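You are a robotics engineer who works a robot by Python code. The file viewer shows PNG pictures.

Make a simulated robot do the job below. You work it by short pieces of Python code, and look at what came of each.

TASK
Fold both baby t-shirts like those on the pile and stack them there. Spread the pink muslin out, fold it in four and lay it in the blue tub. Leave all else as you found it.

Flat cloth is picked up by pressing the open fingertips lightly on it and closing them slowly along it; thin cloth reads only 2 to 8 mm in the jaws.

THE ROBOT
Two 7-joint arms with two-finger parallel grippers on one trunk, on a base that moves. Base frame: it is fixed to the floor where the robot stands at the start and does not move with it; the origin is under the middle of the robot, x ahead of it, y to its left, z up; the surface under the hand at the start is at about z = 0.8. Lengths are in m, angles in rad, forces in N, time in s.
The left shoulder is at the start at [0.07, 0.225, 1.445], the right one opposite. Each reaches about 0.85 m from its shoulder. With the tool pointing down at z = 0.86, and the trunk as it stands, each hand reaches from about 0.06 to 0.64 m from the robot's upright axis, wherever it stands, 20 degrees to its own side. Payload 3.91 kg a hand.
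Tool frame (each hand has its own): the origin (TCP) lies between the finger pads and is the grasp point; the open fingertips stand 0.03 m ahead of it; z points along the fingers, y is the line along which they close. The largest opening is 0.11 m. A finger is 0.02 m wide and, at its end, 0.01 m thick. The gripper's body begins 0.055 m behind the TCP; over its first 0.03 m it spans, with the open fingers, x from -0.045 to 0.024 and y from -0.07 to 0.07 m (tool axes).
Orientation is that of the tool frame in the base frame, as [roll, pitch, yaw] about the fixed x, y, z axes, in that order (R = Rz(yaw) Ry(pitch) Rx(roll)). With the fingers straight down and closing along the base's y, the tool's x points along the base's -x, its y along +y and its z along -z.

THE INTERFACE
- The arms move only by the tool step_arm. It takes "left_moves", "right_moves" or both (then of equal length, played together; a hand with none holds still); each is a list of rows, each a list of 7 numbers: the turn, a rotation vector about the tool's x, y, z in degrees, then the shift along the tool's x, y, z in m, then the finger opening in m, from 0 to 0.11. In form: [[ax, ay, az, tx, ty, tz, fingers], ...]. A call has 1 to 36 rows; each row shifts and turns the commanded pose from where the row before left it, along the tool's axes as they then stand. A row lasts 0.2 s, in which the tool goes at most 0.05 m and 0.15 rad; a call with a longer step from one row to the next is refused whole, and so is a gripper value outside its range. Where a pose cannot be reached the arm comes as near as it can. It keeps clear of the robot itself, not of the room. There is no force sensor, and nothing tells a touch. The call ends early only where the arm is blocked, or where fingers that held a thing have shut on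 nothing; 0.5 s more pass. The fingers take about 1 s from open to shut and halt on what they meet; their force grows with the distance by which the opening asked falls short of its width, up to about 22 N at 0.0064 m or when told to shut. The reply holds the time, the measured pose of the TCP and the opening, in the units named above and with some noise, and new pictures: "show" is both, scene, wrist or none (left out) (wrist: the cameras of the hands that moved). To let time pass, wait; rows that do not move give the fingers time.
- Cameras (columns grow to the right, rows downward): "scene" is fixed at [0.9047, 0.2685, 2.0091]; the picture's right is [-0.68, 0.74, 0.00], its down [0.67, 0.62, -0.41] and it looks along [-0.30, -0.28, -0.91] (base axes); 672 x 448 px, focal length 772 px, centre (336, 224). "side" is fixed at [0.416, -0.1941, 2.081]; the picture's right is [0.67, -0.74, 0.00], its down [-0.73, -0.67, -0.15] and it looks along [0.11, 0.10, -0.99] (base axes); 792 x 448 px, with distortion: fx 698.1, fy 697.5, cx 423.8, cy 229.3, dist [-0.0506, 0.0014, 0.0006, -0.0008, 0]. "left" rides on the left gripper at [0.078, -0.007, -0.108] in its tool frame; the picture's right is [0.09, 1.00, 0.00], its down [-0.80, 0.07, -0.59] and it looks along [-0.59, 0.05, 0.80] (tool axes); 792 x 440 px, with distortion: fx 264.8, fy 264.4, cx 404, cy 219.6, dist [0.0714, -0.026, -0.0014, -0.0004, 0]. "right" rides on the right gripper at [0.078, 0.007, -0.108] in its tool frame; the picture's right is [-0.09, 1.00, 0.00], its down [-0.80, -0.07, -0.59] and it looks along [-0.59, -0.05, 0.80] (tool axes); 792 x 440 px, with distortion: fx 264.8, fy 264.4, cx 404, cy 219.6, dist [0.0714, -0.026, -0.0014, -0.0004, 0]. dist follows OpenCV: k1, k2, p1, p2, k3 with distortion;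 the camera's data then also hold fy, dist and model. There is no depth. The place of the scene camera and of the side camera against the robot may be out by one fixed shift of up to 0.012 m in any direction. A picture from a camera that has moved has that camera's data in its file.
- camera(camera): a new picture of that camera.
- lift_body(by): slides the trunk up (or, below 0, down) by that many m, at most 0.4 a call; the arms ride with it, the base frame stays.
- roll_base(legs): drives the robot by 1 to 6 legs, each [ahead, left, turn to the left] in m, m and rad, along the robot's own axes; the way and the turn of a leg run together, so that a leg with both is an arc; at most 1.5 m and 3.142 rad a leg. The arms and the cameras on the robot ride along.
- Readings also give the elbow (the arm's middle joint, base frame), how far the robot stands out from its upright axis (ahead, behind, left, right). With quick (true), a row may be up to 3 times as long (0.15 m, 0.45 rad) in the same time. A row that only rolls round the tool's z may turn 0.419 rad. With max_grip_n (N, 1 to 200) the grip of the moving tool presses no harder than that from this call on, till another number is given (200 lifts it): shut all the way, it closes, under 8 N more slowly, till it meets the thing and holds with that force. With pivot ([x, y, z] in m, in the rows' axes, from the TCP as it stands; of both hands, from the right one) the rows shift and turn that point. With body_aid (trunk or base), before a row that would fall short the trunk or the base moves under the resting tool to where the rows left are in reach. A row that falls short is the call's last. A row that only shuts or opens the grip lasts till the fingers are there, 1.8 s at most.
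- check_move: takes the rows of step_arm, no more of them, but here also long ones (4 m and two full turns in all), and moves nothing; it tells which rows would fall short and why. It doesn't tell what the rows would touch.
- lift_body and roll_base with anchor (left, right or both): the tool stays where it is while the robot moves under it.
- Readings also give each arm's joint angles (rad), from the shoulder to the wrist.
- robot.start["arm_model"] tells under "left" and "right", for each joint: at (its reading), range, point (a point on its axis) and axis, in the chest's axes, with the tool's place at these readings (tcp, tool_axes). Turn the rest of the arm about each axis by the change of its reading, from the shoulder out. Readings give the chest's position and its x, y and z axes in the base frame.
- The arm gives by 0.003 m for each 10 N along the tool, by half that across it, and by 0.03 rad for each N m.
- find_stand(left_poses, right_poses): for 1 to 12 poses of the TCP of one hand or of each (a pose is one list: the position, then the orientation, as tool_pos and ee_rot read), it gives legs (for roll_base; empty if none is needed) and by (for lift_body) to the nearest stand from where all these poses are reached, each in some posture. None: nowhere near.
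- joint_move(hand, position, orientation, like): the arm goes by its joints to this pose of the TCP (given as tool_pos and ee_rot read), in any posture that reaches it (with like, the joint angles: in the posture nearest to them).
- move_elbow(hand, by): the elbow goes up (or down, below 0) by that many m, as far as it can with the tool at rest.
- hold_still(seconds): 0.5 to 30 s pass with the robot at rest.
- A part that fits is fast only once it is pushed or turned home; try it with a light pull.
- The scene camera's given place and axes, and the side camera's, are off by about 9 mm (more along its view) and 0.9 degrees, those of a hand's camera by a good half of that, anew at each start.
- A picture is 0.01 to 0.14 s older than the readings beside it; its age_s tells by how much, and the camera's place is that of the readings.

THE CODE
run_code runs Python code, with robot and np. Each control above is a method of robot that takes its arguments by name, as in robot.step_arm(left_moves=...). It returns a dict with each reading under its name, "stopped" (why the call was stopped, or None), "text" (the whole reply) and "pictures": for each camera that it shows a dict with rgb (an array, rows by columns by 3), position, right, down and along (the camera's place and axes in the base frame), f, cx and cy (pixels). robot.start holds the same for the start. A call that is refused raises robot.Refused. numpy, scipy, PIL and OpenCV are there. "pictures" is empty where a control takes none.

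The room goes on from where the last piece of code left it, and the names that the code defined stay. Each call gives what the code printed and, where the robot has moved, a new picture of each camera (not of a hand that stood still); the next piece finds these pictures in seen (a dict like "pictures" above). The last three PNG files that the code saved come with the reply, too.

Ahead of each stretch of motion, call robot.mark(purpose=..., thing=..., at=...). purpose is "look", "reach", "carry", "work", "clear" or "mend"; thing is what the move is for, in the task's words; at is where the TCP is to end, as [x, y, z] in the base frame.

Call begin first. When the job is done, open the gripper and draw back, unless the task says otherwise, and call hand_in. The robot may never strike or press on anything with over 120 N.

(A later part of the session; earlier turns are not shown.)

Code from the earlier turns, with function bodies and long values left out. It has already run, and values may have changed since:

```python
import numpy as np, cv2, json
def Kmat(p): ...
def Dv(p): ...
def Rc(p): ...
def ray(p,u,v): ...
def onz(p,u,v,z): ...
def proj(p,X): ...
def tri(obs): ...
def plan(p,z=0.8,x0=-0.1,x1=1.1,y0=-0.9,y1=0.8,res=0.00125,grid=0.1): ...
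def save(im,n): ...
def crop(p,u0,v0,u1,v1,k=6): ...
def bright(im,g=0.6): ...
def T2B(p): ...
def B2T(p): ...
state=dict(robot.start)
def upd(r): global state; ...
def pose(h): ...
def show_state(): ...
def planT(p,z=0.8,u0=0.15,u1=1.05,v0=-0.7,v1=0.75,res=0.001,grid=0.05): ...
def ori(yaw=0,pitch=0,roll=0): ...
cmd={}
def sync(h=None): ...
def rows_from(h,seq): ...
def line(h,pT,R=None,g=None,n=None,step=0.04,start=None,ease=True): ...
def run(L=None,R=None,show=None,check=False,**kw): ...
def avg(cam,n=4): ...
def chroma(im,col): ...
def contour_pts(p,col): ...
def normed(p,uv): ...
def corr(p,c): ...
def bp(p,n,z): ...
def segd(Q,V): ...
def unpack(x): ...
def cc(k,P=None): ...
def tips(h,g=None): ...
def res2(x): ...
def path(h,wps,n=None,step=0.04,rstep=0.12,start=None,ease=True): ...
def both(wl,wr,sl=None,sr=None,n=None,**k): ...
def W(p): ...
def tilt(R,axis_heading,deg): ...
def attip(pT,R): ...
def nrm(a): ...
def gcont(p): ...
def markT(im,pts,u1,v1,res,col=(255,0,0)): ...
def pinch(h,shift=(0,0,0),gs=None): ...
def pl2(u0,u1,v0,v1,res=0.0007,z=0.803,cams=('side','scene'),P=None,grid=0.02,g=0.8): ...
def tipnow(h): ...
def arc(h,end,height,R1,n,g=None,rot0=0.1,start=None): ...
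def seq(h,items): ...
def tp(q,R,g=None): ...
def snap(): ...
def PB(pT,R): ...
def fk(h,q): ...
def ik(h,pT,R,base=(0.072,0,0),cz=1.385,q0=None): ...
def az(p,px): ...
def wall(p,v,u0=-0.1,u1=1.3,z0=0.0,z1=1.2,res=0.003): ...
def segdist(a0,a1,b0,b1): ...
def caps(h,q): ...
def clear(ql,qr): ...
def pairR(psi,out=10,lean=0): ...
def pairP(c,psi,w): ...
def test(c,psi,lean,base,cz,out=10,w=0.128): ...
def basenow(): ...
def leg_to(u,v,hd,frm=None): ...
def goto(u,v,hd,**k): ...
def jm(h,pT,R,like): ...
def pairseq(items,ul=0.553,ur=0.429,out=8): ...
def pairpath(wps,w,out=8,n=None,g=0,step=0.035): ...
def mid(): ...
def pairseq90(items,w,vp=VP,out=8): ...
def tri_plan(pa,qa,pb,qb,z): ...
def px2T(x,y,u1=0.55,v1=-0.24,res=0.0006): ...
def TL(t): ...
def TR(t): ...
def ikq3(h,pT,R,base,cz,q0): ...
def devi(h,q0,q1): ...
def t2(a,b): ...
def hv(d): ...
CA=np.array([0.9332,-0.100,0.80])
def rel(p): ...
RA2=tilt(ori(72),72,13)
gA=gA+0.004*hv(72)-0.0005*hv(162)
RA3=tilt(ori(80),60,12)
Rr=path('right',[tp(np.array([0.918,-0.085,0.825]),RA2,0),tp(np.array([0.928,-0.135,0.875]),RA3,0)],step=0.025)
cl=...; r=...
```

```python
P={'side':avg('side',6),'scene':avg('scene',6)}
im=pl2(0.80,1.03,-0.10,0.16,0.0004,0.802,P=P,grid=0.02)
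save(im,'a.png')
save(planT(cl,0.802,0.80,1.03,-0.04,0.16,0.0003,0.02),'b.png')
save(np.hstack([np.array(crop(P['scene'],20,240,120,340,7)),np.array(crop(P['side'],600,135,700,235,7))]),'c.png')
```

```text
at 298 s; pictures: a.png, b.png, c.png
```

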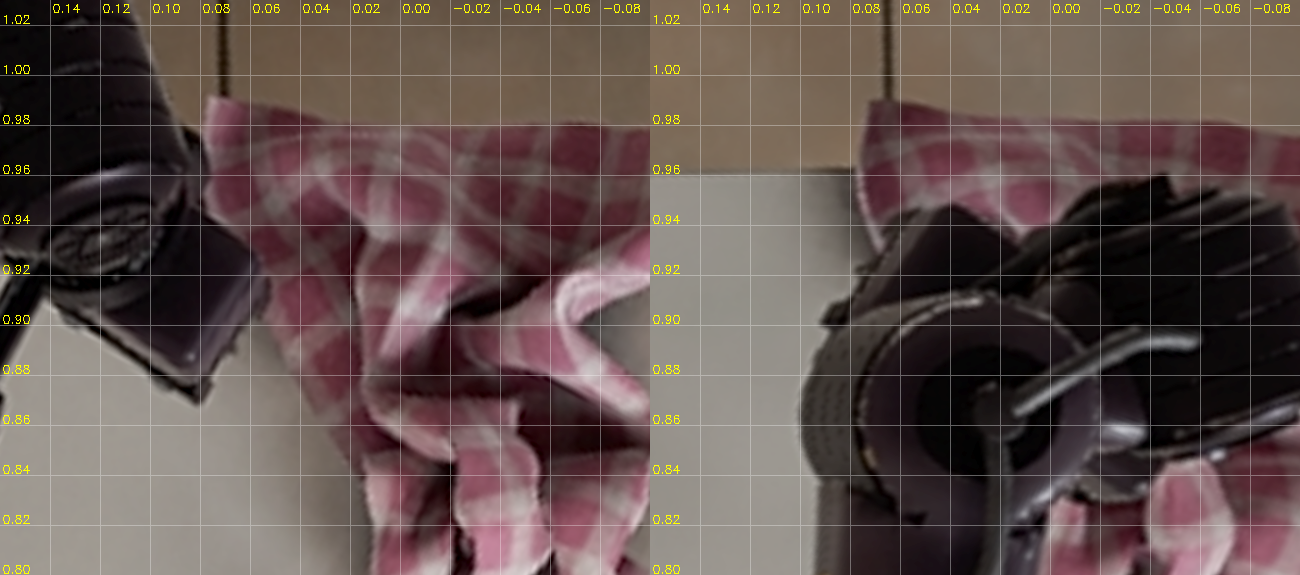

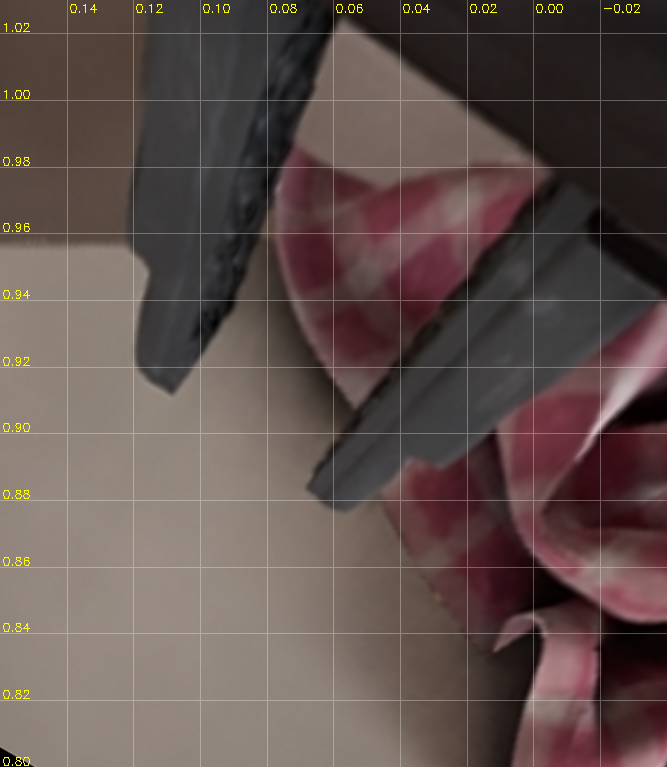

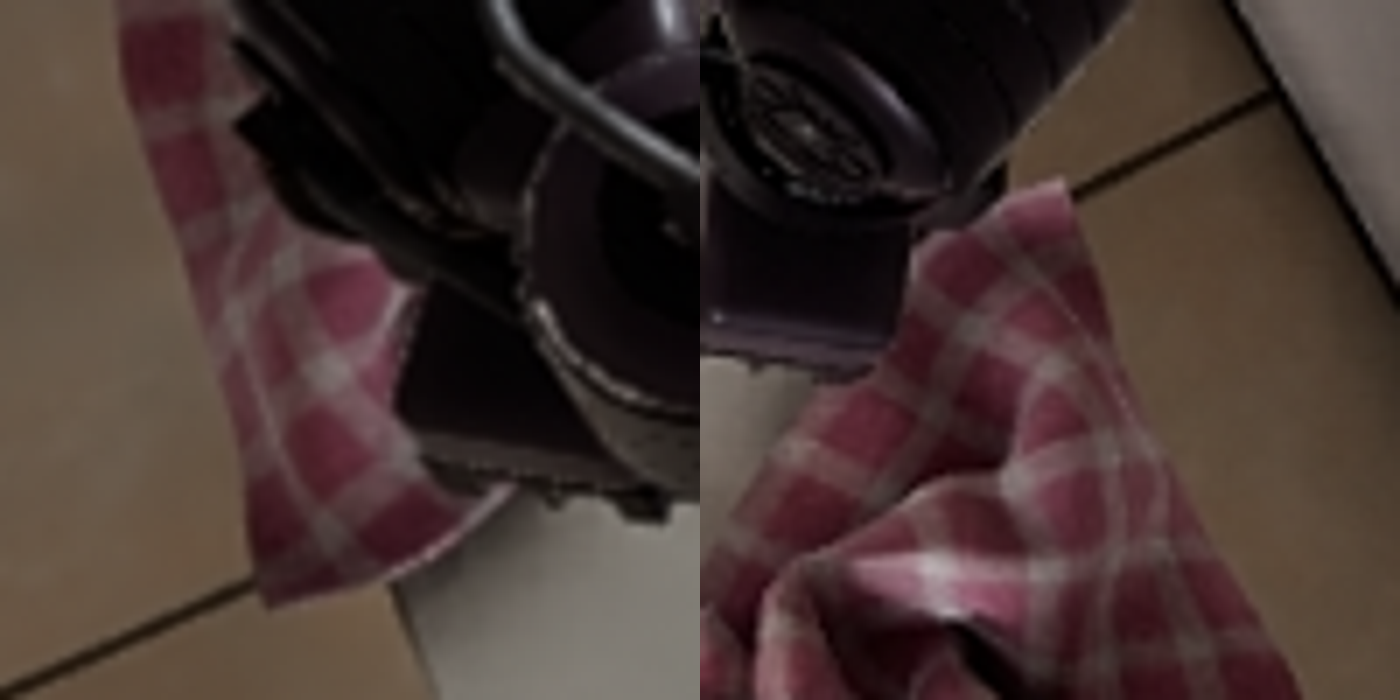

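```python
Rd=tilt(ori(-70),20,6); Rd2=ori(-80)
p0=np.array([0.905,0.042,0.802]); p1=np.array([0.803,0.072,0.800])
L1=path('left',[tp(np.array([0.90,0.05,0.845]),Rd,0.02),tp(p0,Rd,0.02)],step=0.03)
r=run(L1,None,check=True)
ok='short' not in r['text']
Lall=L1+path('left',[tp(p1,Rd2,0.02)],n=8,start=L1[-1]) if False else None
if ok:
    robot.mark(purpose='reach',thing='pink muslin',at=W(p0+[0,0,0.03]))
    r=run(L1,None); print(np.round([B2T(x) for x in tips('left')],4))
    L,R=both([tp(p1,Rd2,0.02)],[tp(np.array([0.865,-0.115,0.875]),tilt(ori(85),80,10),0)],n=8)
    r=run(L,R,check=True)
    if 'short' not in r['text']:
        robot.mark(purpose='work',thing='pink muslin',at=W(p1+[0,0,0.03]))
        r=run(L,R); show_state()
        P={'side':avg('side',5),'scene':avg('scene',5)}
        save(pl2(0.72,1.0,-0.14,0.16,0.0004,0.802,P=P,grid=0.02),'a.png')
        Pl2=avg('left',5); cl=cc('left',{'left':Pl2}); save(planT(cl,0.802,0.76,0.97,-0.04,0.18,0.0003,0.02),'b.png')
```

```text
left hand would fall short: row 8 (row 8: the arm is stretched; short by 0.021 m and 0.0 rad; the last pose is in reach with the trunk moved by -0.05 m; with body_aid the robot looks for a place from which the rows are in reach)
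at 298 s; pictures: scene, side
```

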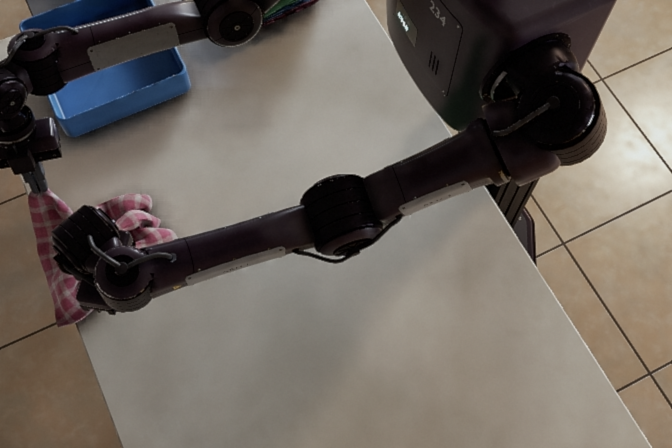

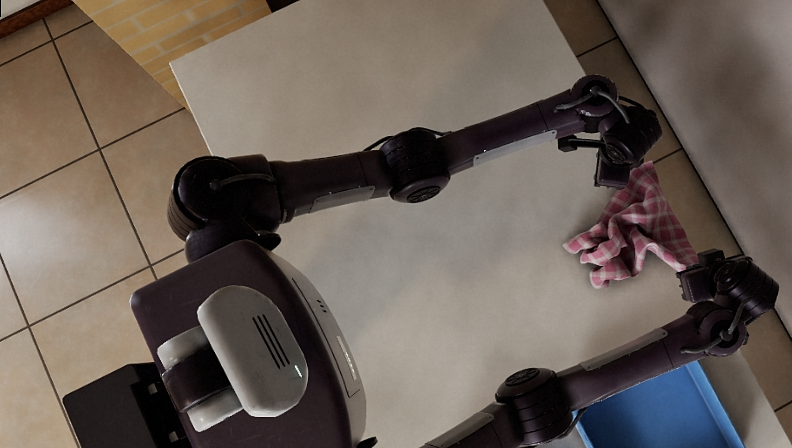

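```python
def lowz(R,g):
    # how far the lowest fingertip corner lies under the tip centre
    return max(-(R@np.array([sx*0.01,sy*y,0]))[2] for sx in (-1,1) for sy in (-1,1) for y in (g/2,g/2+0.01))
ok=False
for t1,t2 in ((6,8),(8,10),(10,10),(12,12)):
    Rd=tilt(tilt(ori(-70),20,t1),-70,t2)
    p0=np.array([0.905,0.040,0.7995+lowz(Rd,0.02)])
    L1=path('left',[tp(np.array([0.90,0.05,0.845]),Rd,0.02),tp(p0,Rd,0.02)],step=0.03)
    r=run(L1,None,check=True)
    if 'short' not in r['text']: ok=True; break
print(t1,t2,p0)
Rd2=tilt(ori(-80),-80,6); p1=np.array([0.800,0.072,0.7995+lowz(Rd2,0.02)])
if ok:
    robot.mark(purpose='reach',thing='pink muslin',at=W(p0+[0,0,0.03]))
    r=run(L1,None); print(np.round([B2T(x) for x in tips('left')],4))
    L,R=both([tp(p1,Rd2,0.02)],[tp(np.array([0.865,-0.115,0.875]),tilt(ori(85),80,10),0)],n=8)
    r=run(L,R,check=True)
    if 'short' not in r['text']:
        robot.mark(purpose='work',thing='pink muslin',at=W(p1+[0,0,0.03]))
        r=run(L,R); show_state()
        P={'side':avg('side',5),'scene':avg('scene',5)}
        save(pl2(0.72,1.0,-0.14,0.16,0.0004,0.802,P=P,grid=0.02),'a.png')
        Pl2=avg('left',5); cl=cc('left',{'left':Pl2}); save(planT(cl,0.802,0.76,0.97,-0.04,0.18,0.0003,0.02),'b.png')
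```

```text
Traceback (most recent call last):
  File "code118", line 7, in <module>
    p0=np.array([0.905,0.040,0.7995+lowz(Rd,0.02)])
                                    ~~~~^^^^^^^^^
  File "code118", line 3, in lowz
    return max(-(R@np.array([sx*0.01,sy*y,0]))[2] for sx in (-1,1) for sy in (-1,1) for y in (g/2,g/2+0.01))
  File "code118", line 3, in <genexpr>
    return max(-(R@np.array([sx*0.01,sy*y,0]))[2] for sx in (-1,1) for sy in (-1,1) for y in (g/2,g/2+0.01))
                 ~^~~~~~~~~~~~~~~~~~~~~~~~~~~
ValueError: matmul: Input operand 0 does not have enough dimensions (has 0, gufunc core with signature (n?,k),(k,m?)->(n?,m?) requires 1)
at 298 s; pictures: none, as the robot has not moved
```

```python
print(type(RA2))
def lowz(R,g):
    return max(-(R.apply([sx*0.01,sy*y,0]))[2] for sx in (-1,1) for sy in (-1,1) for y in (g/2,g/2+0.01))
ok=False
for t1,t2 in ((6,8),(8,10),(10,10),(12,12)):
    Rd=tilt(tilt(ori(-70),20,t1),-70,t2)
    p0=np.array([0.905,0.040,0.7992+lowz(Rd,0.02)])
    L1=path('left',[tp(np.array([0.90,0.05,0.845]),Rd,0.02),tp(p0,Rd,0.02)],step=0.03)
    r=run(L1,None,check=True)
    if 'short' not in r['text']: ok=True; break
print(t1,t2,p0)
Rd2=tilt(ori(-80),-80,6); p1=np.array([0.800,0.072,0.7992+lowz(Rd2,0.02)])
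if ok:
    robot.mark(purpose='reach',thing='pink muslin',at=W(p0+[0,0,0.03]))
    r=run(L1,None); print(np.round([B2T(x) for x in tips('left')],4))
    L,R=both([tp(p1,Rd2,0.02)],[tp(np.array([0.865,-0.115,0.875]),tilt(ori(85),80,10),0)],n=8)
    r=run(L,R,check=True)
    if 'short' not in r['text']:
        robot.mark(purpose='work',thing='pink muslin',at=W(p1+[0,0,0.03]))
        r=run(L,R); show_state()
        P={'side':avg('side',5),'scene':avg('scene',5)}
        save(pl2(0.72,1.0,-0.14,0.16,0.0004,0.802,P=P,grid=0.02),'a.png')
        Pl2=avg('left',5); cl=cc('left',{'left':Pl2}); save(planT(cl,0.802,0.76,0.97,-0.04,0.18,0.0003,0.02),'b.png')
```

```text
<class 'scipy.spatial.transform._rotation.Rotation'>
every row is in reach
6 8 [0.905      0.04       0.80266195]
left err mm [ 1.9 -0.9  1.3] deg 0.2 g 0.0197
[[0.901  0.0263 0.8043]
 [0.8943 0.0449 0.8016]
 [0.9194 0.0333 0.8063]
 [0.9126 0.0519 0.8036]]
every row is in reach
left err mm [-1.  -1.2  1.6] deg 0.1 g 0.0197
right err mm [-0.1  0.2  0.6] deg 0.2 g 0.0019
left T [0.7985 0.0739 0.8317] z [ 0.02 -0.1  -0.99] y [0.98 0.18 0.  ] g 0.0197 elbowT [0.51 0.2  1.02] [0.841, -0.199, 0.066, 0.77, -1.471, -1.653, 0.164]
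right T [ 0.864  -0.1199  0.9051] z [ 0.03  0.17 -0.98] y [-1.    0.09 -0.02] g 0.0019 elbowT [ 0.51 -0.15  1.02] [0.859, -0.171, 0.298, 0.998, -0.637, -1.847, -0.935]
t 302.8 baseT [0.199 0.025 0.   ] 0.014 chest z 1.1983 stopped None
at 303 s; pictures: scene, right, left, side, a.png, b.png
```

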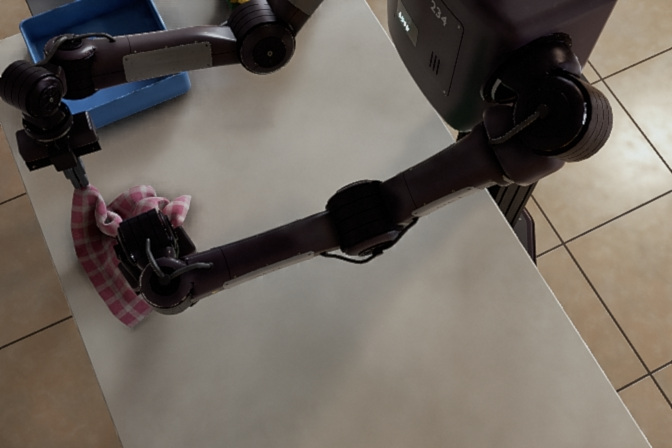

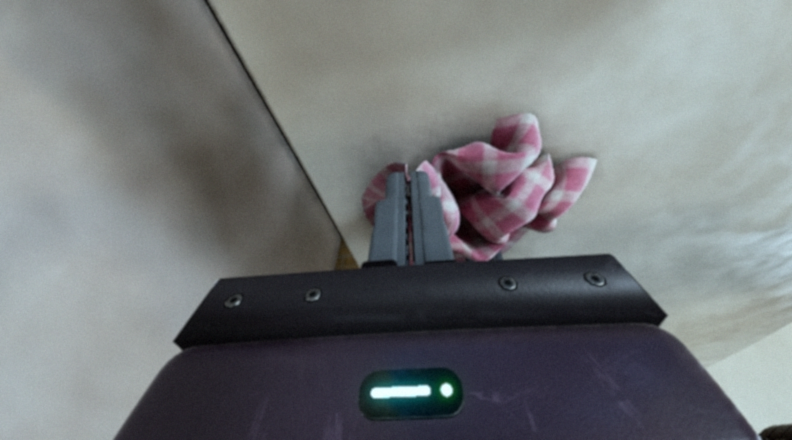

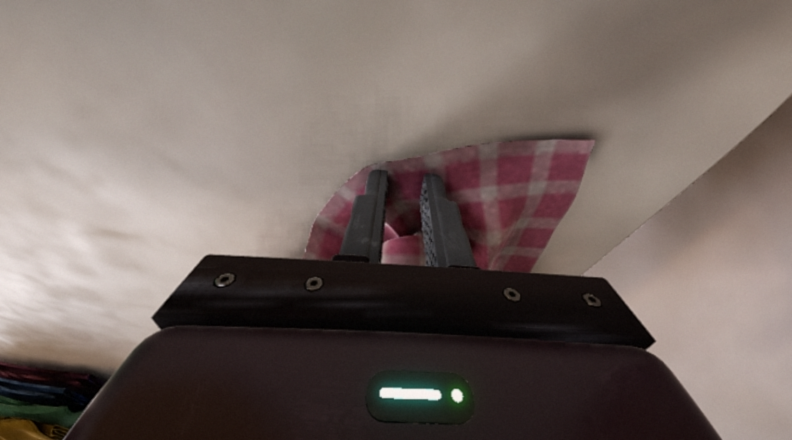

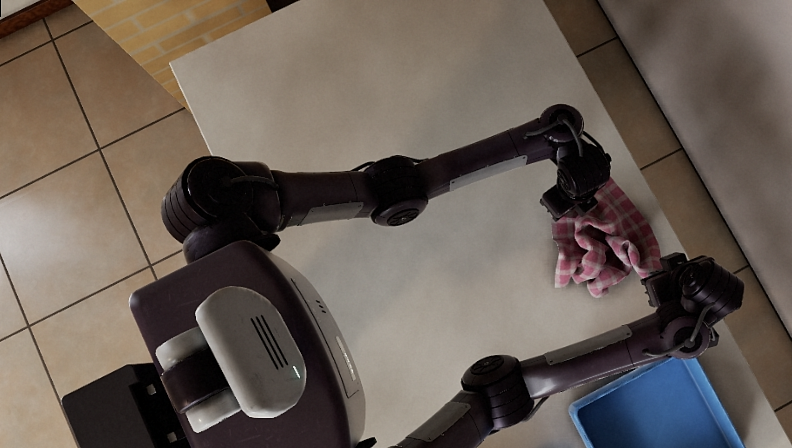

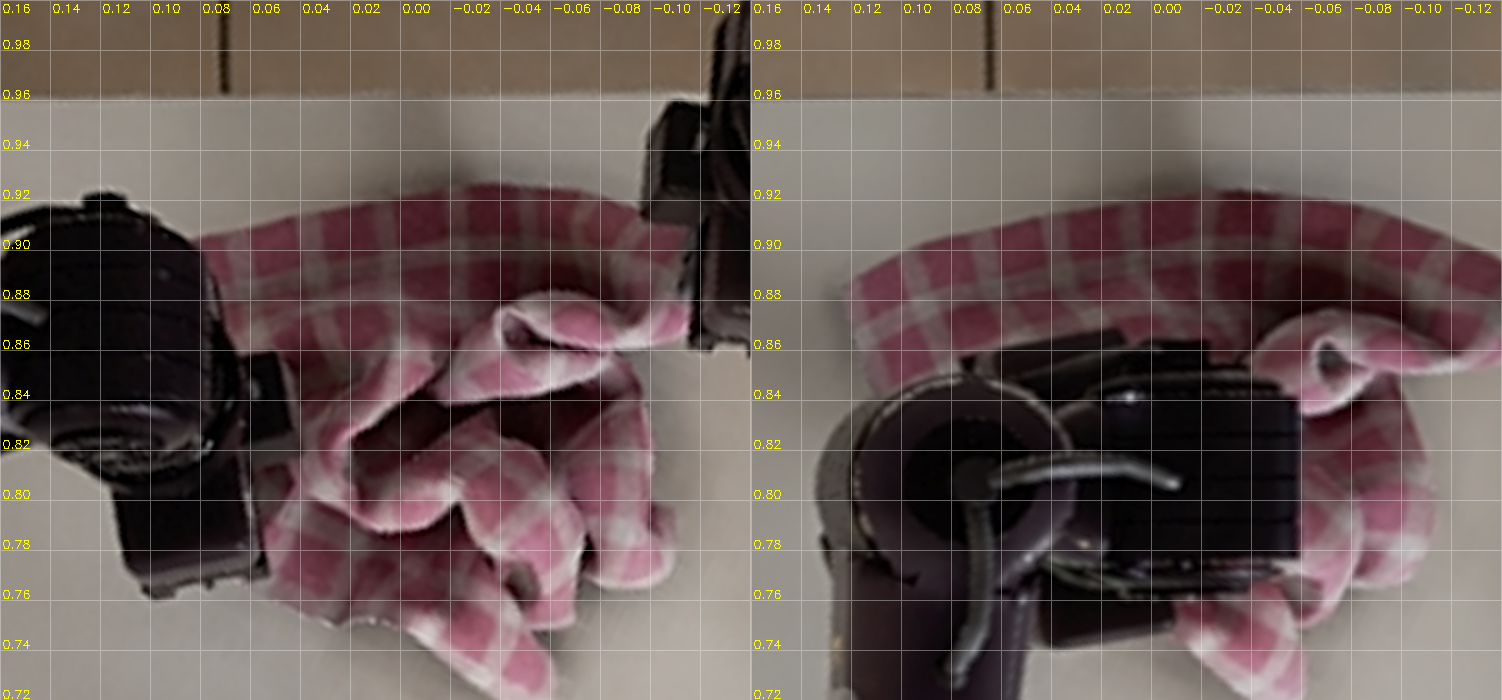

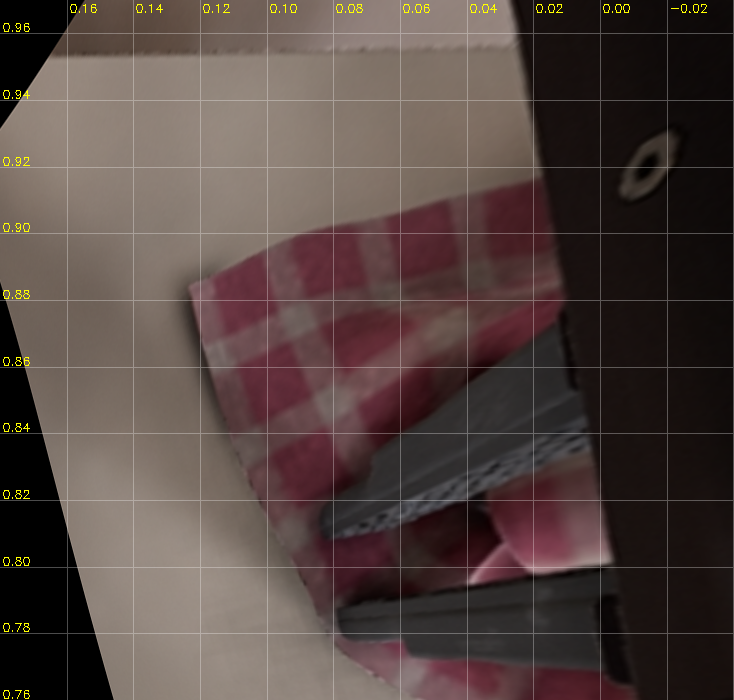

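```python
CB=np.array([0.884,0.1228,0.80])
RB2=tilt(ori(-67),-67,8)
gB=CB+0.0145*hv(-66)+0.0145*hv(204); gB[2]=0.7992+lowz(RB2,0.029)
L1=path('left',[tp(np.array([0.802,0.074,0.815]),Rd2,0.024),tp(np.array([0.84,0.092,0.828]),RB2,0.029),tp(gB+[0,0,0.012],RB2,0.029)],step=0.03)
L2=path('left',[tp(np.array([0.802,0.074,0.815]),Rd2,0.024),tp(np.array([0.84,0.092,0.828]),RB2,0.029),tp(gB+[0,0,0.012],RB2,0.029),tp(gB,RB2,0.029)],step=0.03)
r=run(L2,None,check=True)
if 'short' not in r['text']:
    robot.mark(purpose='reach',thing='pink muslin',at=W(gB+[0,0,0.03]))
    r=run(L1,None); show_state()
    Pl2=avg('left',4); cl=cc('left',{'left':Pl2})
    b=planT(cl,0.802,0.82,0.93,0.04,0.16,0.0002,0.01)
    tt=np.array([B2T(x) for x in tips('left')]); print(np.round(tt,4))
    save(markT(b,tt,0.93,0.16,0.0002),'a.png')
```

```text
left hand would fall short: row 1 (row 1: the arm would meet the robot's body; short by 0.017 m and 0.017 rad; another posture of the arm reaches the last pose; with body_aid the robot looks for a place from which the rows are in reach)
at 303 s; pictures: scene, side
```

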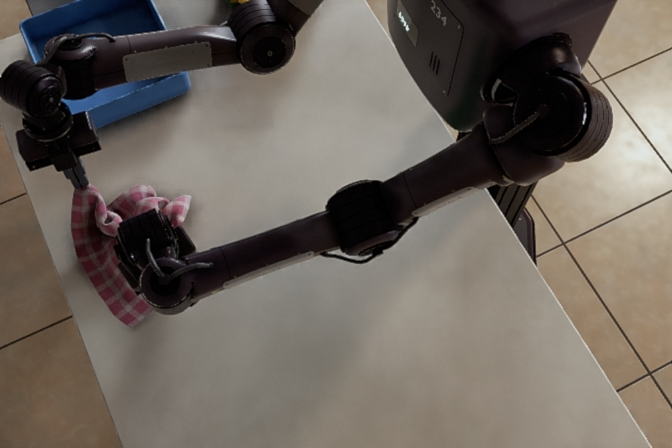

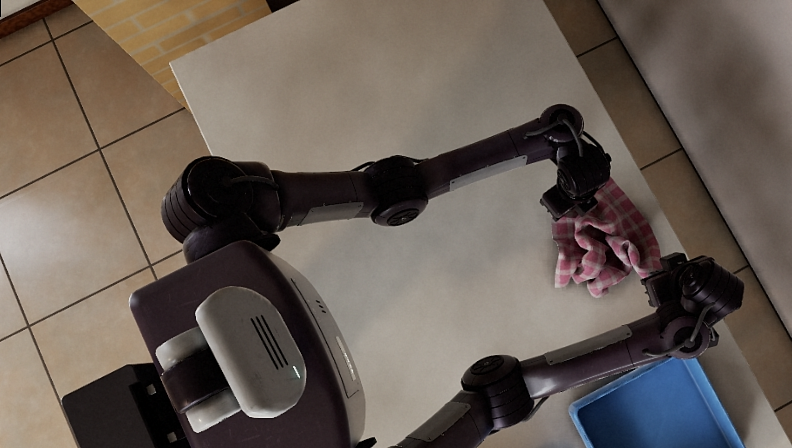

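```python
print(tipnow('left'), cmd['left'])
cands={}
cands['a']=[tp(np.array([0.81,0.078,0.813]),Rd2,0.024),tp(np.array([0.84,0.095,0.825]),RB2,0.029)]
cands['b']=[tp(np.array([0.803,0.082,0.813]),tilt(ori(-76),-76,8),0.024),tp(np.array([0.84,0.10,0.825]),RB2,0.029)]
cands['c']=[tp(np.array([0.803,0.074,0.812]),tilt(ori(-72),-72,6),0.024),tp(np.array([0.84,0.095,0.825]),RB2,0.029)]
cands['d']=[tp(np.array([0.803,0.074,0.812]),tilt(ori(-86),-86,6),0.024),tp(np.array([0.84,0.095,0.825]),RB2,0.029)]
cands['e']=[tp(np.array([0.803,0.074,0.812]),tilt(ori(-80),-80,12),0.024),tp(np.array([0.84,0.095,0.825]),RB2,0.029)]
cands['f']=[tp(np.array([0.803,0.074,0.812]),tilt(ori(-80),-80,0),0.024),tp(np.array([0.84,0.095,0.825]),RB2,0.029)]
for k,w in cands.items():
    print(k,end=' ')
    r=run(path('left',w+[tp(gB+[0,0,0.012],RB2,0.029),tp(gB,RB2,0.029)],step=0.03),None,check=True)
```

```text
[0.8        0.072      0.80024528] [array([ 0.77212153, -0.22044415,  0.83008094]), Rotation.from_matrix(array([[ 1.94872731e-01,  9.80614659e-01, -2.04819493e-02],
                            [ 9.75242749e-01, -1.95946144e-01, -1.02502143e-01],
                            [-1.04528463e-01,  3.46944695e-17, -9.94521895e-01]])), 0.02]
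a every row is in reach
b left hand would fall short: row 1 (row 1: the arm would meet the robot's body; short by 0.015 m and 0.07 rad; another posture of the arm reaches the last pose; with body_aid the robot looks for a place from which the rows are in reach)
c left hand would fall short: row 2 (row 2: the arm would meet the robot's body; short by 0.008 m and 0.07 rad; another posture of the arm reaches the last pose; with body_aid the robot looks for a place from which the rows are in reach)
d left hand would fall short: row 1, 2 (row 1: the arm would meet the robot's body; short by 0.007 m and 0.052 rad; another posture of the arm reaches the last pose; with body_aid the robot looks for a place from which the rows are in reach)
e left hand would fall short: row 1, 2 (row 1: the arm would meet the robot's body; short by 0.005 m and 0.035 rad; another posture of the arm reaches the last pose; with body_aid the robot looks for a place from which the rows are in reach)
f left hand would fall short: row 1 (row 1: the arm would meet the robot's body; short by 0.009 m and 0.07 rad; another posture of the arm reaches the last pose; with body_aid the robot looks for a place from which the rows are in reach)
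at 303 s; pictures: scene, side
```

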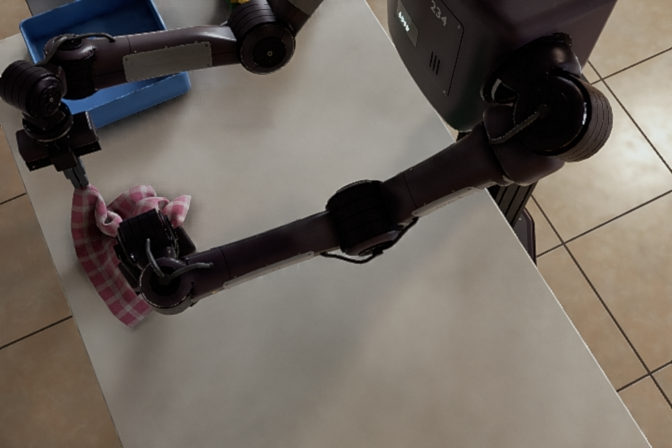

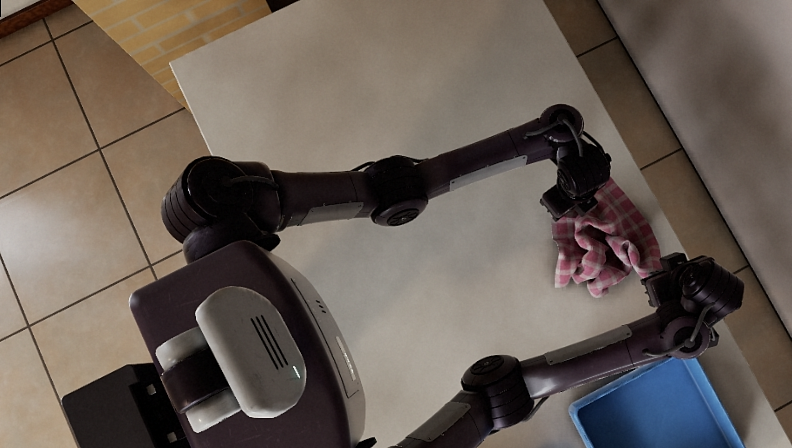

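```python
L1=path('left',cands['a']+[tp(gB+[0,0,0.012],RB2,0.029)],step=0.03)
r=run(L1,None,check=True)
if 'short' not in r['text']:
    robot.mark(purpose='reach',thing='pink muslin',at=W(gB+[0,0,0.03]))
    r=run(L1,None); show_state()
    Pl2=avg('left',4); cl=cc('left',{'left':Pl2})
    b=planT(cl,0.802,0.82,0.93,0.04,0.16,0.0002,0.01)
    tt=np.array([B2T(x) for x in tips('left')]); print(np.round(tt,4))
    save(markT(b,tt,0.93,0.16,0.0002),'a.png')
```

```text
every row is in reach
left err mm [0.2 0.4 0.9] deg 0.2 g 0.0288
left T [0.8752 0.1079 0.8432] z [ 0.06 -0.13 -0.99] y [0.92 0.39 0.  ] g 0.0288 elbowT [0.54 0.23 1.06] [1.042, -0.086, -0.075, 0.501, -0.969, -1.393, -0.103]
right T [ 0.8643 -0.1198  0.905 ] z [ 0.03  0.17 -0.98] y [-1.    0.09 -0.02] g 0.0019 elbowT [ 0.51 -0.15  1.02] [0.855, -0.173, 0.3, 1.005, -0.639, -1.848, -0.935]
t 304.3 baseT [0.199 0.025 0.   ] 0.014 chest z 1.1989 stopped None
[[0.8675 0.0892 0.8149]
 [0.8598 0.1074 0.8121]
 [0.894  0.1005 0.8149]
 [0.8863 0.1187 0.8121]]
at 304 s; pictures: scene, left, side, a.png
```

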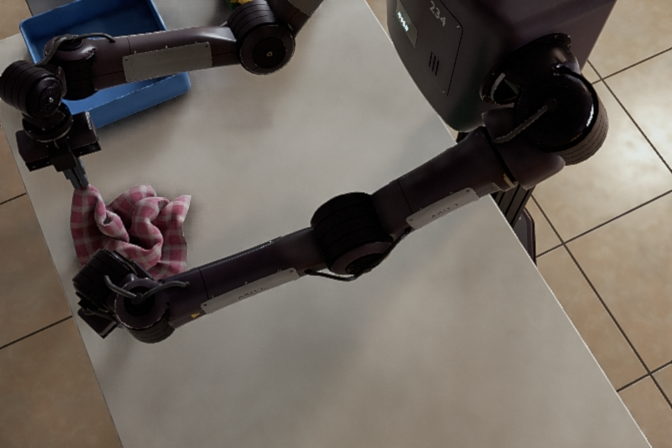

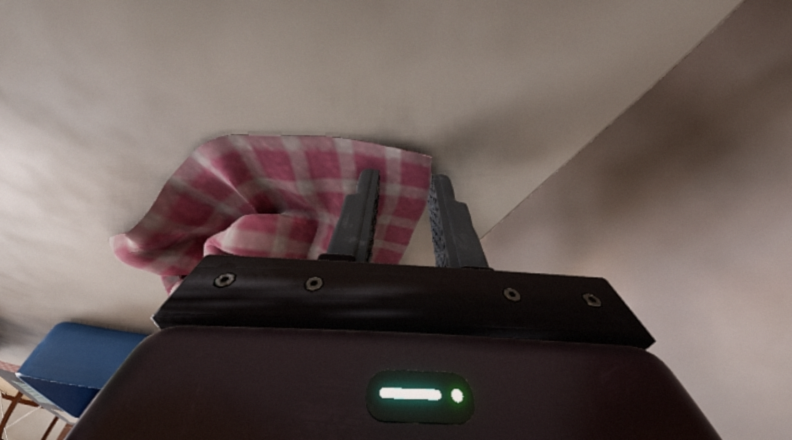

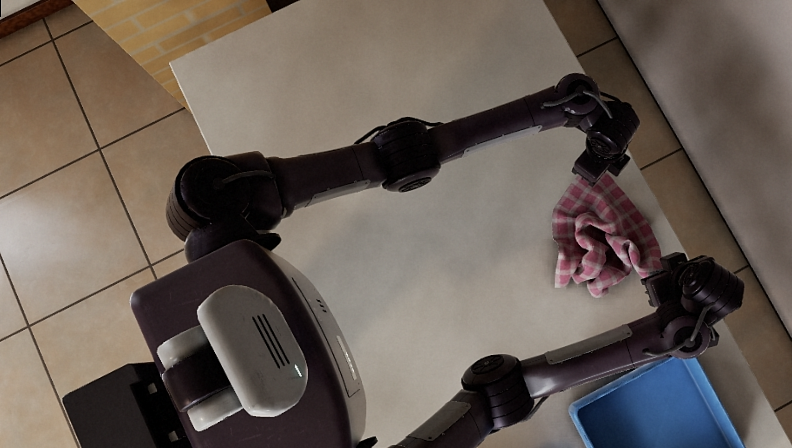

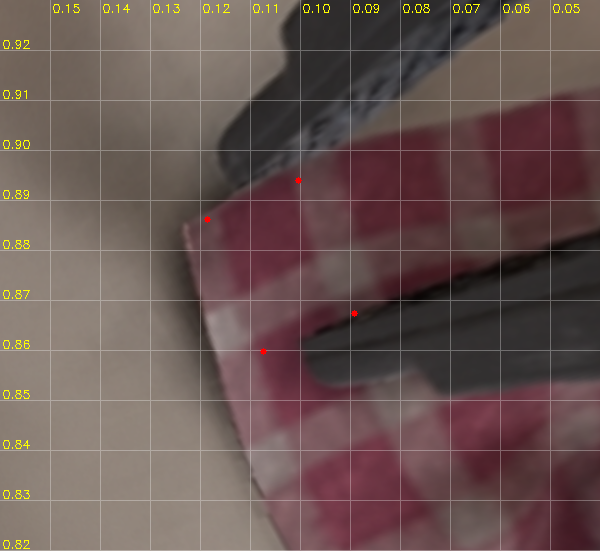

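```python
gB2=gB+0.0008*hv(24)
r=run(line('left',attip(gB2,RB2),RB2,0.029,n=2),None)
robot.mark(purpose='work',thing='pink muslin',at=W(gB2+[0,0,0.03]))
r=run(pinch('left',0.012*hv(204)),None); show_state()
print(tipnow('left'),tipnow('right'))
P={'side':avg('side',5),'scene':avg('scene',5)}
save(pl2(0.68,0.96,-0.16,0.16,0.0004,0.802,P=P,grid=0.02),'a.png')
```

```text
left err mm [0.2 0.9 1.6] deg 0.2 g 0.0288
left err mm [0.  1.2 1.6] deg 0.4 g 0.005
left T [0.8648 0.1042 0.8319] z [ 0.06 -0.13 -0.99] y [0.92 0.39 0.01] g 0.005 elbowT [0.53 0.23 1.05] [0.986, -0.086, -0.093, 0.565, -0.998, -1.393, -0.058]
right T [ 0.8639 -0.1198  0.905 ] z [ 0.03  0.17 -0.98] y [-1.    0.09 -0.02] g 0.0019 elbowT [ 0.51 -0.15  1.02] [0.857, -0.171, 0.298, 1.0, -0.637, -1.845, -0.935]
t 307.3 baseT [0.199 0.025 0.   ] 0.014 chest z 1.1989 stopped None
[0.86641956 0.09910046 0.80059173] [ 0.865 -0.115  0.875]
at 307 s; pictures: scene, left, side, a.png
```

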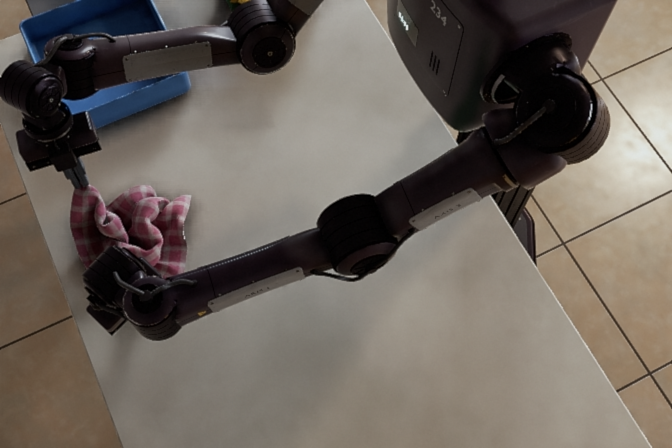

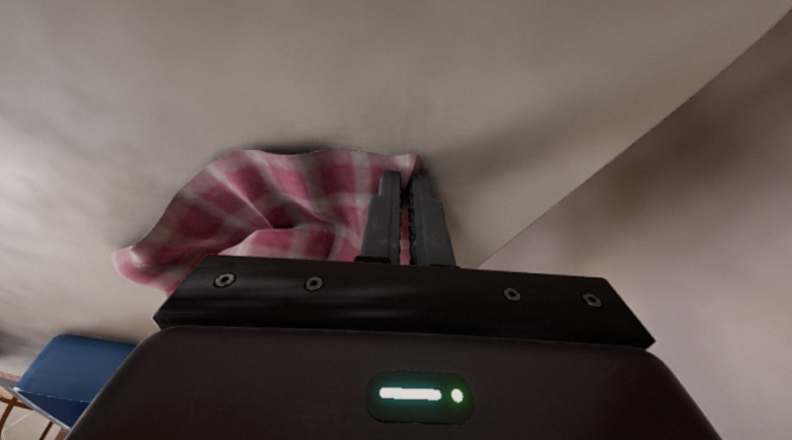

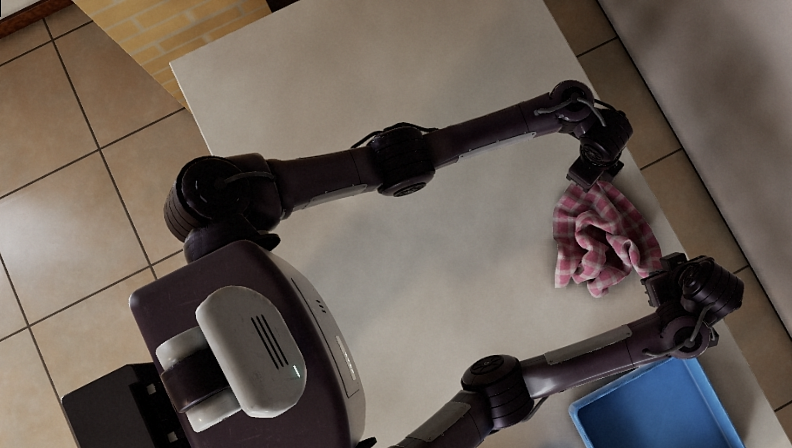

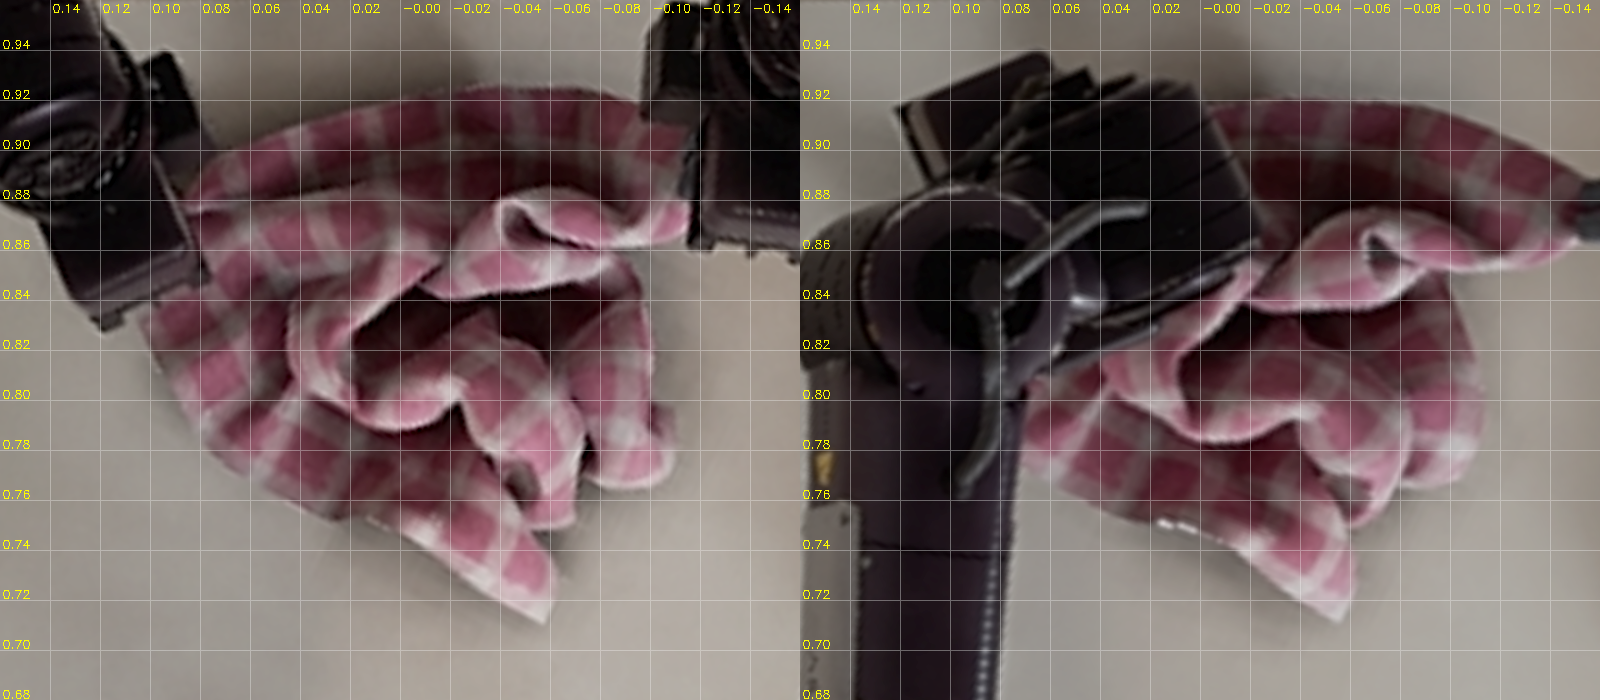

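```python
def PR(hd,out,fl):
    return tilt(tilt(ori(hd-90),hd-90,out),hd,fl), tilt(tilt(ori(hd+90),hd+90,out),hd,fl)
def PW(c,hd,w,out,fl,g=0):
    c=np.array(c,float); Rl,Rr=PR(hd,out,fl); n=hv(hd+90)
    return tp(c+n*w/2,Rl,g),tp(c-n*w/2,Rr,g)
a,b=PW([0.875,0.012,0.925],0,0.238,12,20)
L,R=both([tp(np.array([0.868,0.105,0.84]),tilt(tilt(ori(-72),-72,9),0,5),0),a],[tp(np.array([0.866,-0.113,0.885]),tilt(tilt(ori(86),84,10),0,5),0),b],n=9)
r=run(L,R,check=True)
if 'short' not in r['text']:
    robot.mark(purpose='work',thing='pink muslin',at=W([0.87,0.012,1.14]))
    r=run(L,R); show_state()
    if min(state['left_grip_width'],state['right_grip_width'])>0.001:
        r=robot.lift_body(by=0.186); upd(r); sync(); show_state()
```

```text
every row is in reach
left err mm [-0.2 -0.2  0.2] deg 0.2 g 0.0029
right err mm [-0.3  0.   0.6] deg 0.3 g 0.0019
left T [0.8648 0.137  0.9528] z [ 0.33 -0.2  -0.92] y [0.94 0.   0.34] g 0.0029 elbowT [0.51 0.19 1.02] [0.853, -0.229, 0.325, 1.131, -1.361, -1.717, -0.398]
right T [ 0.8647 -0.1132  0.9532] z [ 0.33  0.21 -0.92] y [-0.94 -0.   -0.34] g 0.0019 elbowT [ 0.48 -0.13  0.99] [0.721, -0.241, 0.311, 1.353, -0.784, -1.74, -0.991]
t 310.5 baseT [0.199 0.025 0.   ] 0.014 chest z 1.1991 stopped None
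left T [0.8656 0.1372 1.1383] z [ 0.33 -0.2  -0.92] y [0.94 0.   0.34] g 0.0029 elbowT [0.51 0.19 1.21] [0.85, -0.232, 0.33, 1.138, -1.354, -1.723, -0.41]
right T [ 0.8656 -0.1136  1.1374] z [ 0.34  0.21 -0.92] y [-0.94 -0.   -0.34] g 0.0019 elbowT [ 0.48 -0.13  1.18] [0.714, -0.237, 0.304, 1.36, -0.782, -1.735, -0.991]
t 313.3 baseT [0.199 0.025 0.   ] 0.014 chest z 1.3846 stopped None
at 314 s; pictures: scene, right, left, side
```

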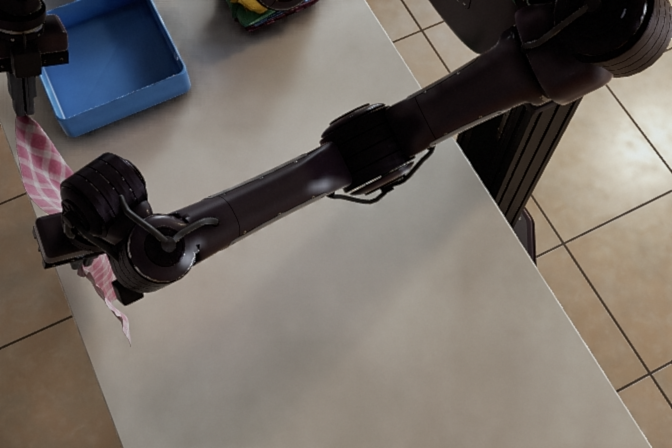

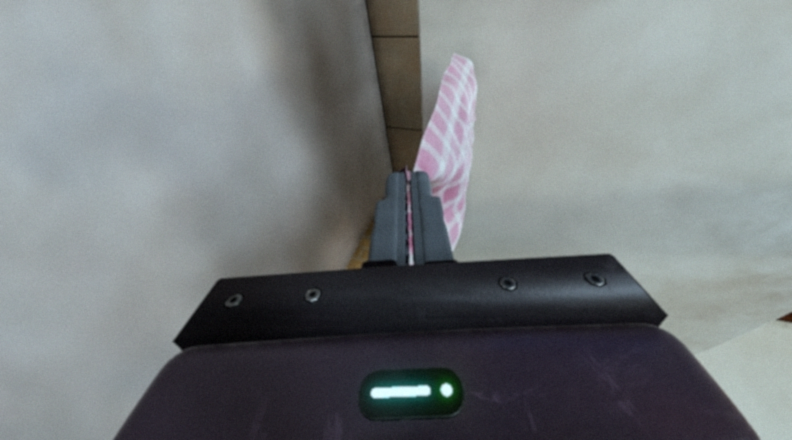

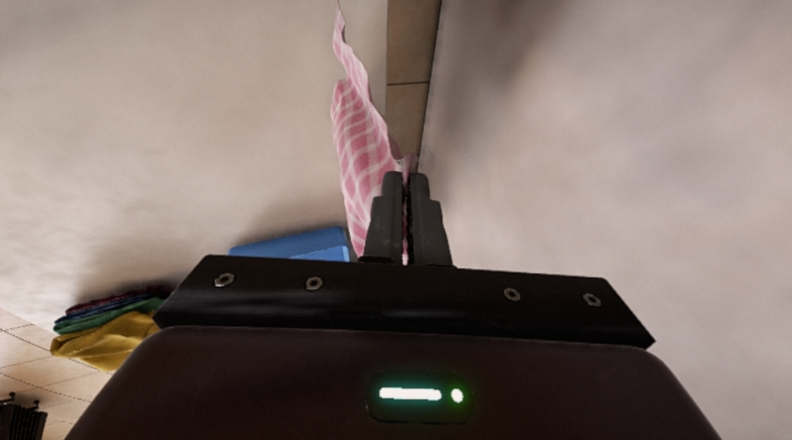

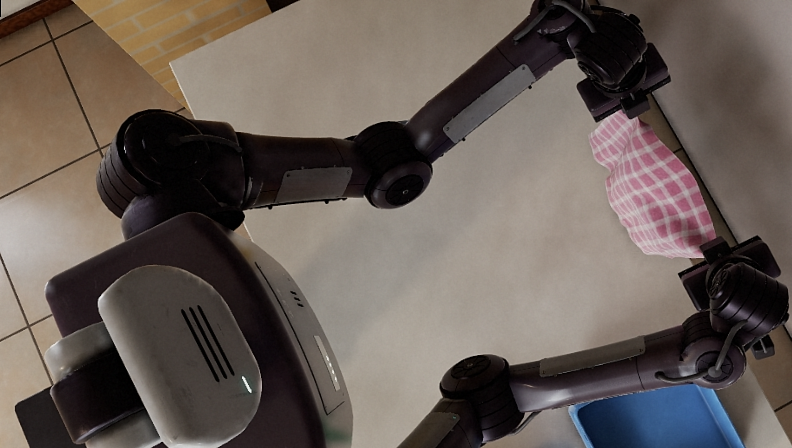

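```python
P={'side':avg('side',5),'scene':avg('scene',5),'left':avg('left',3),'right':avg('right',3)}
save(np.hstack([np.array(crop(P['side'],570,90,750,280,5)),np.array(crop(P['scene'],0,100,160,360,4))[:950]]),'a.png')
C={k:cc(k,P) for k in P}
print('C',B2T(tri([(C['scene'],131.5,346),(C['left'],337,-2)])[0]))
# view of the hanging sheet on the plane u=0.875
def planeview(c,o,ex,ez,nx,nz,res):
    import cv2
    X=np.array([[T2B(o+ex*i*res+ez*j*res) for i in range(0,nx,10)] for j in range(0,nz,10)])
    uv=np.array([[proj(c,x) for x in row] for row in X],dtype=np.float32)[:,:,:2]
    mx=cv2.resize(uv[:,:,0],(nx,nz)); my=cv2.resize(uv[:,:,1],(nx,nz))
    return cv2.remap(np.array(c['rgb']).astype(np.uint8),mx,my,cv2.INTER_CUBIC)
im=planeview(C['side'],np.array([0.872,0.21,1.15]),np.array([0,-1,0.]),np.array([0,0,-1.]),800,720,0.0005)
save(im,'b.png')
```

```text
C [0.89130735 0.16124973 0.82371762]
Traceback (most recent call last):
  File "code125", line 12, in <module>
    im=planeview(C['side'],np.array([0.872,0.21,1.15]),np.array([0,-1,0.]),np.array([0,0,-1.]),800,720,0.0005)
  File "code125", line 10, in planeview
    mx=cv2.resize(uv[:,:,0],(nx,nz)); my=cv2.resize(uv[:,:,1],(nx,nz))
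                                                    ~~^^^^^^^
IndexError: index 1 is out of bounds for axis 2 with size 1
at 316 s; pictures: a.png
```

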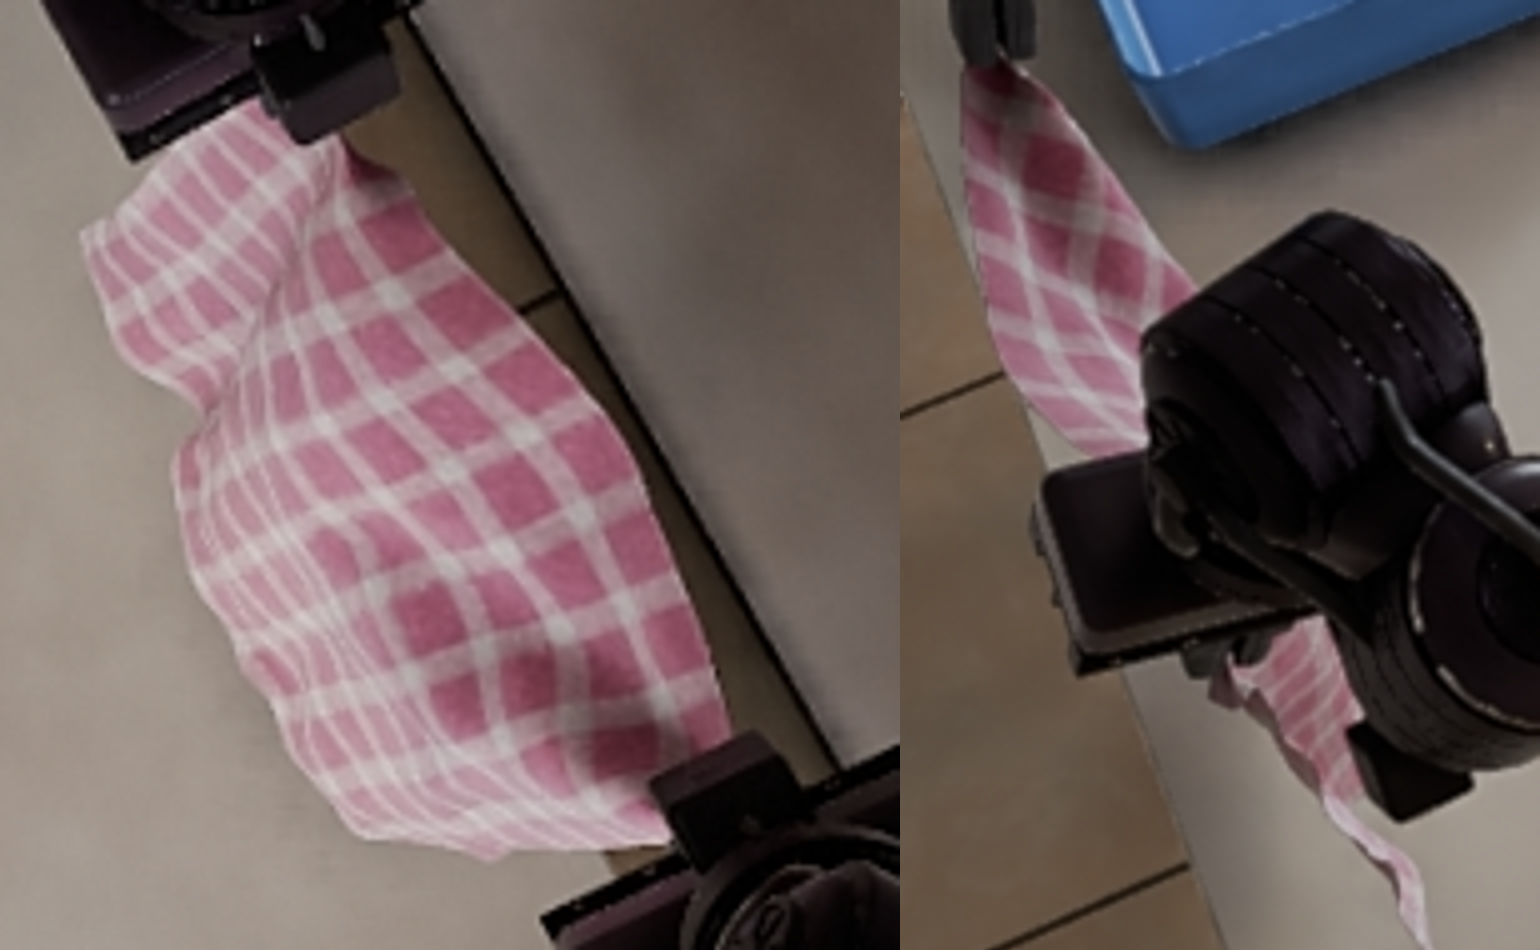

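```python
CM=np.array([0.535,0.10,0.0]); d1=hv(45); d2=hv(-45)
robot.mark(purpose='carry',thing='pink muslin',at=W([0.74,0.22,1.14]))
r=goto(0.150,-0.105,30); show_state(); print(r['text'][-80:])
def pw_seq(items,hd,c0,step=0.035,n=None):
    wl=[];wr=[]
    for (s,z,w,out,fl,g) in items:
        a,b=PW(c0+s*hv(hd)+np.array([0,0,z]),hd,w,out,fl,g); wl.append(a); wr.append(b)
    return both(wl,wr,n=n,step=step)
lay=[(0.20,1.105,0.250,12,25,0),(0.155,1.07,0.252,12,25,0),(0.09,1.01,0.252,12,25,0),(0.0,0.93,0.252,11,25,0),(-0.08,0.862,0.252,10,27,0),(-0.12,0.825,0.252,8,30,0),(-0.14,0.812,0.252,8,30,0)]
L,R=pw_seq(lay,45,CM,step=0.03); print(len(L))
r=run(L,R,check=True)
```

```text
base [ 0.154 -0.106  0.529] None
left T [0.6721 0.3184 1.1392] z [ 0.39 -0.01 -0.92] y [0.81 0.47 0.34] g 0.0022 elbowT [0.33 0.18 1.21] [0.852, -0.234, 0.332, 1.138, -1.354, -1.724, -0.412]
right T [0.7966 0.1012 1.139 ] z [ 0.19  0.35 -0.92] y [-0.81 -0.47 -0.35] g 0.0019 elbowT [ 0.47 -0.11  1.18] [0.714, -0.239, 0.305, 1.361, -0.782, -1.737, -0.991]
t 318.0 baseT [ 0.154 -0.106  0.   ] 0.529 chest z 1.3847 stopped None
s: [[0.9872, 0.1594, -0.0048], [-0.1594, 0.9872, 0.0003], [0.0048, 0.0005, 1.0]]
22
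right hand would fall short: row 8, 9, 10, 11, 12, 13, 14, 15, 16, 17, 18, 19, 20, 21 (row 8: the arm would meet the robot's body; short by 0.016 m and 0.0 rad; another posture of the arm reaches the last pose; with body_aid the robot looks for a place from which the rows are in reach)
at 319 s; pictures: scene, right, left, side
```

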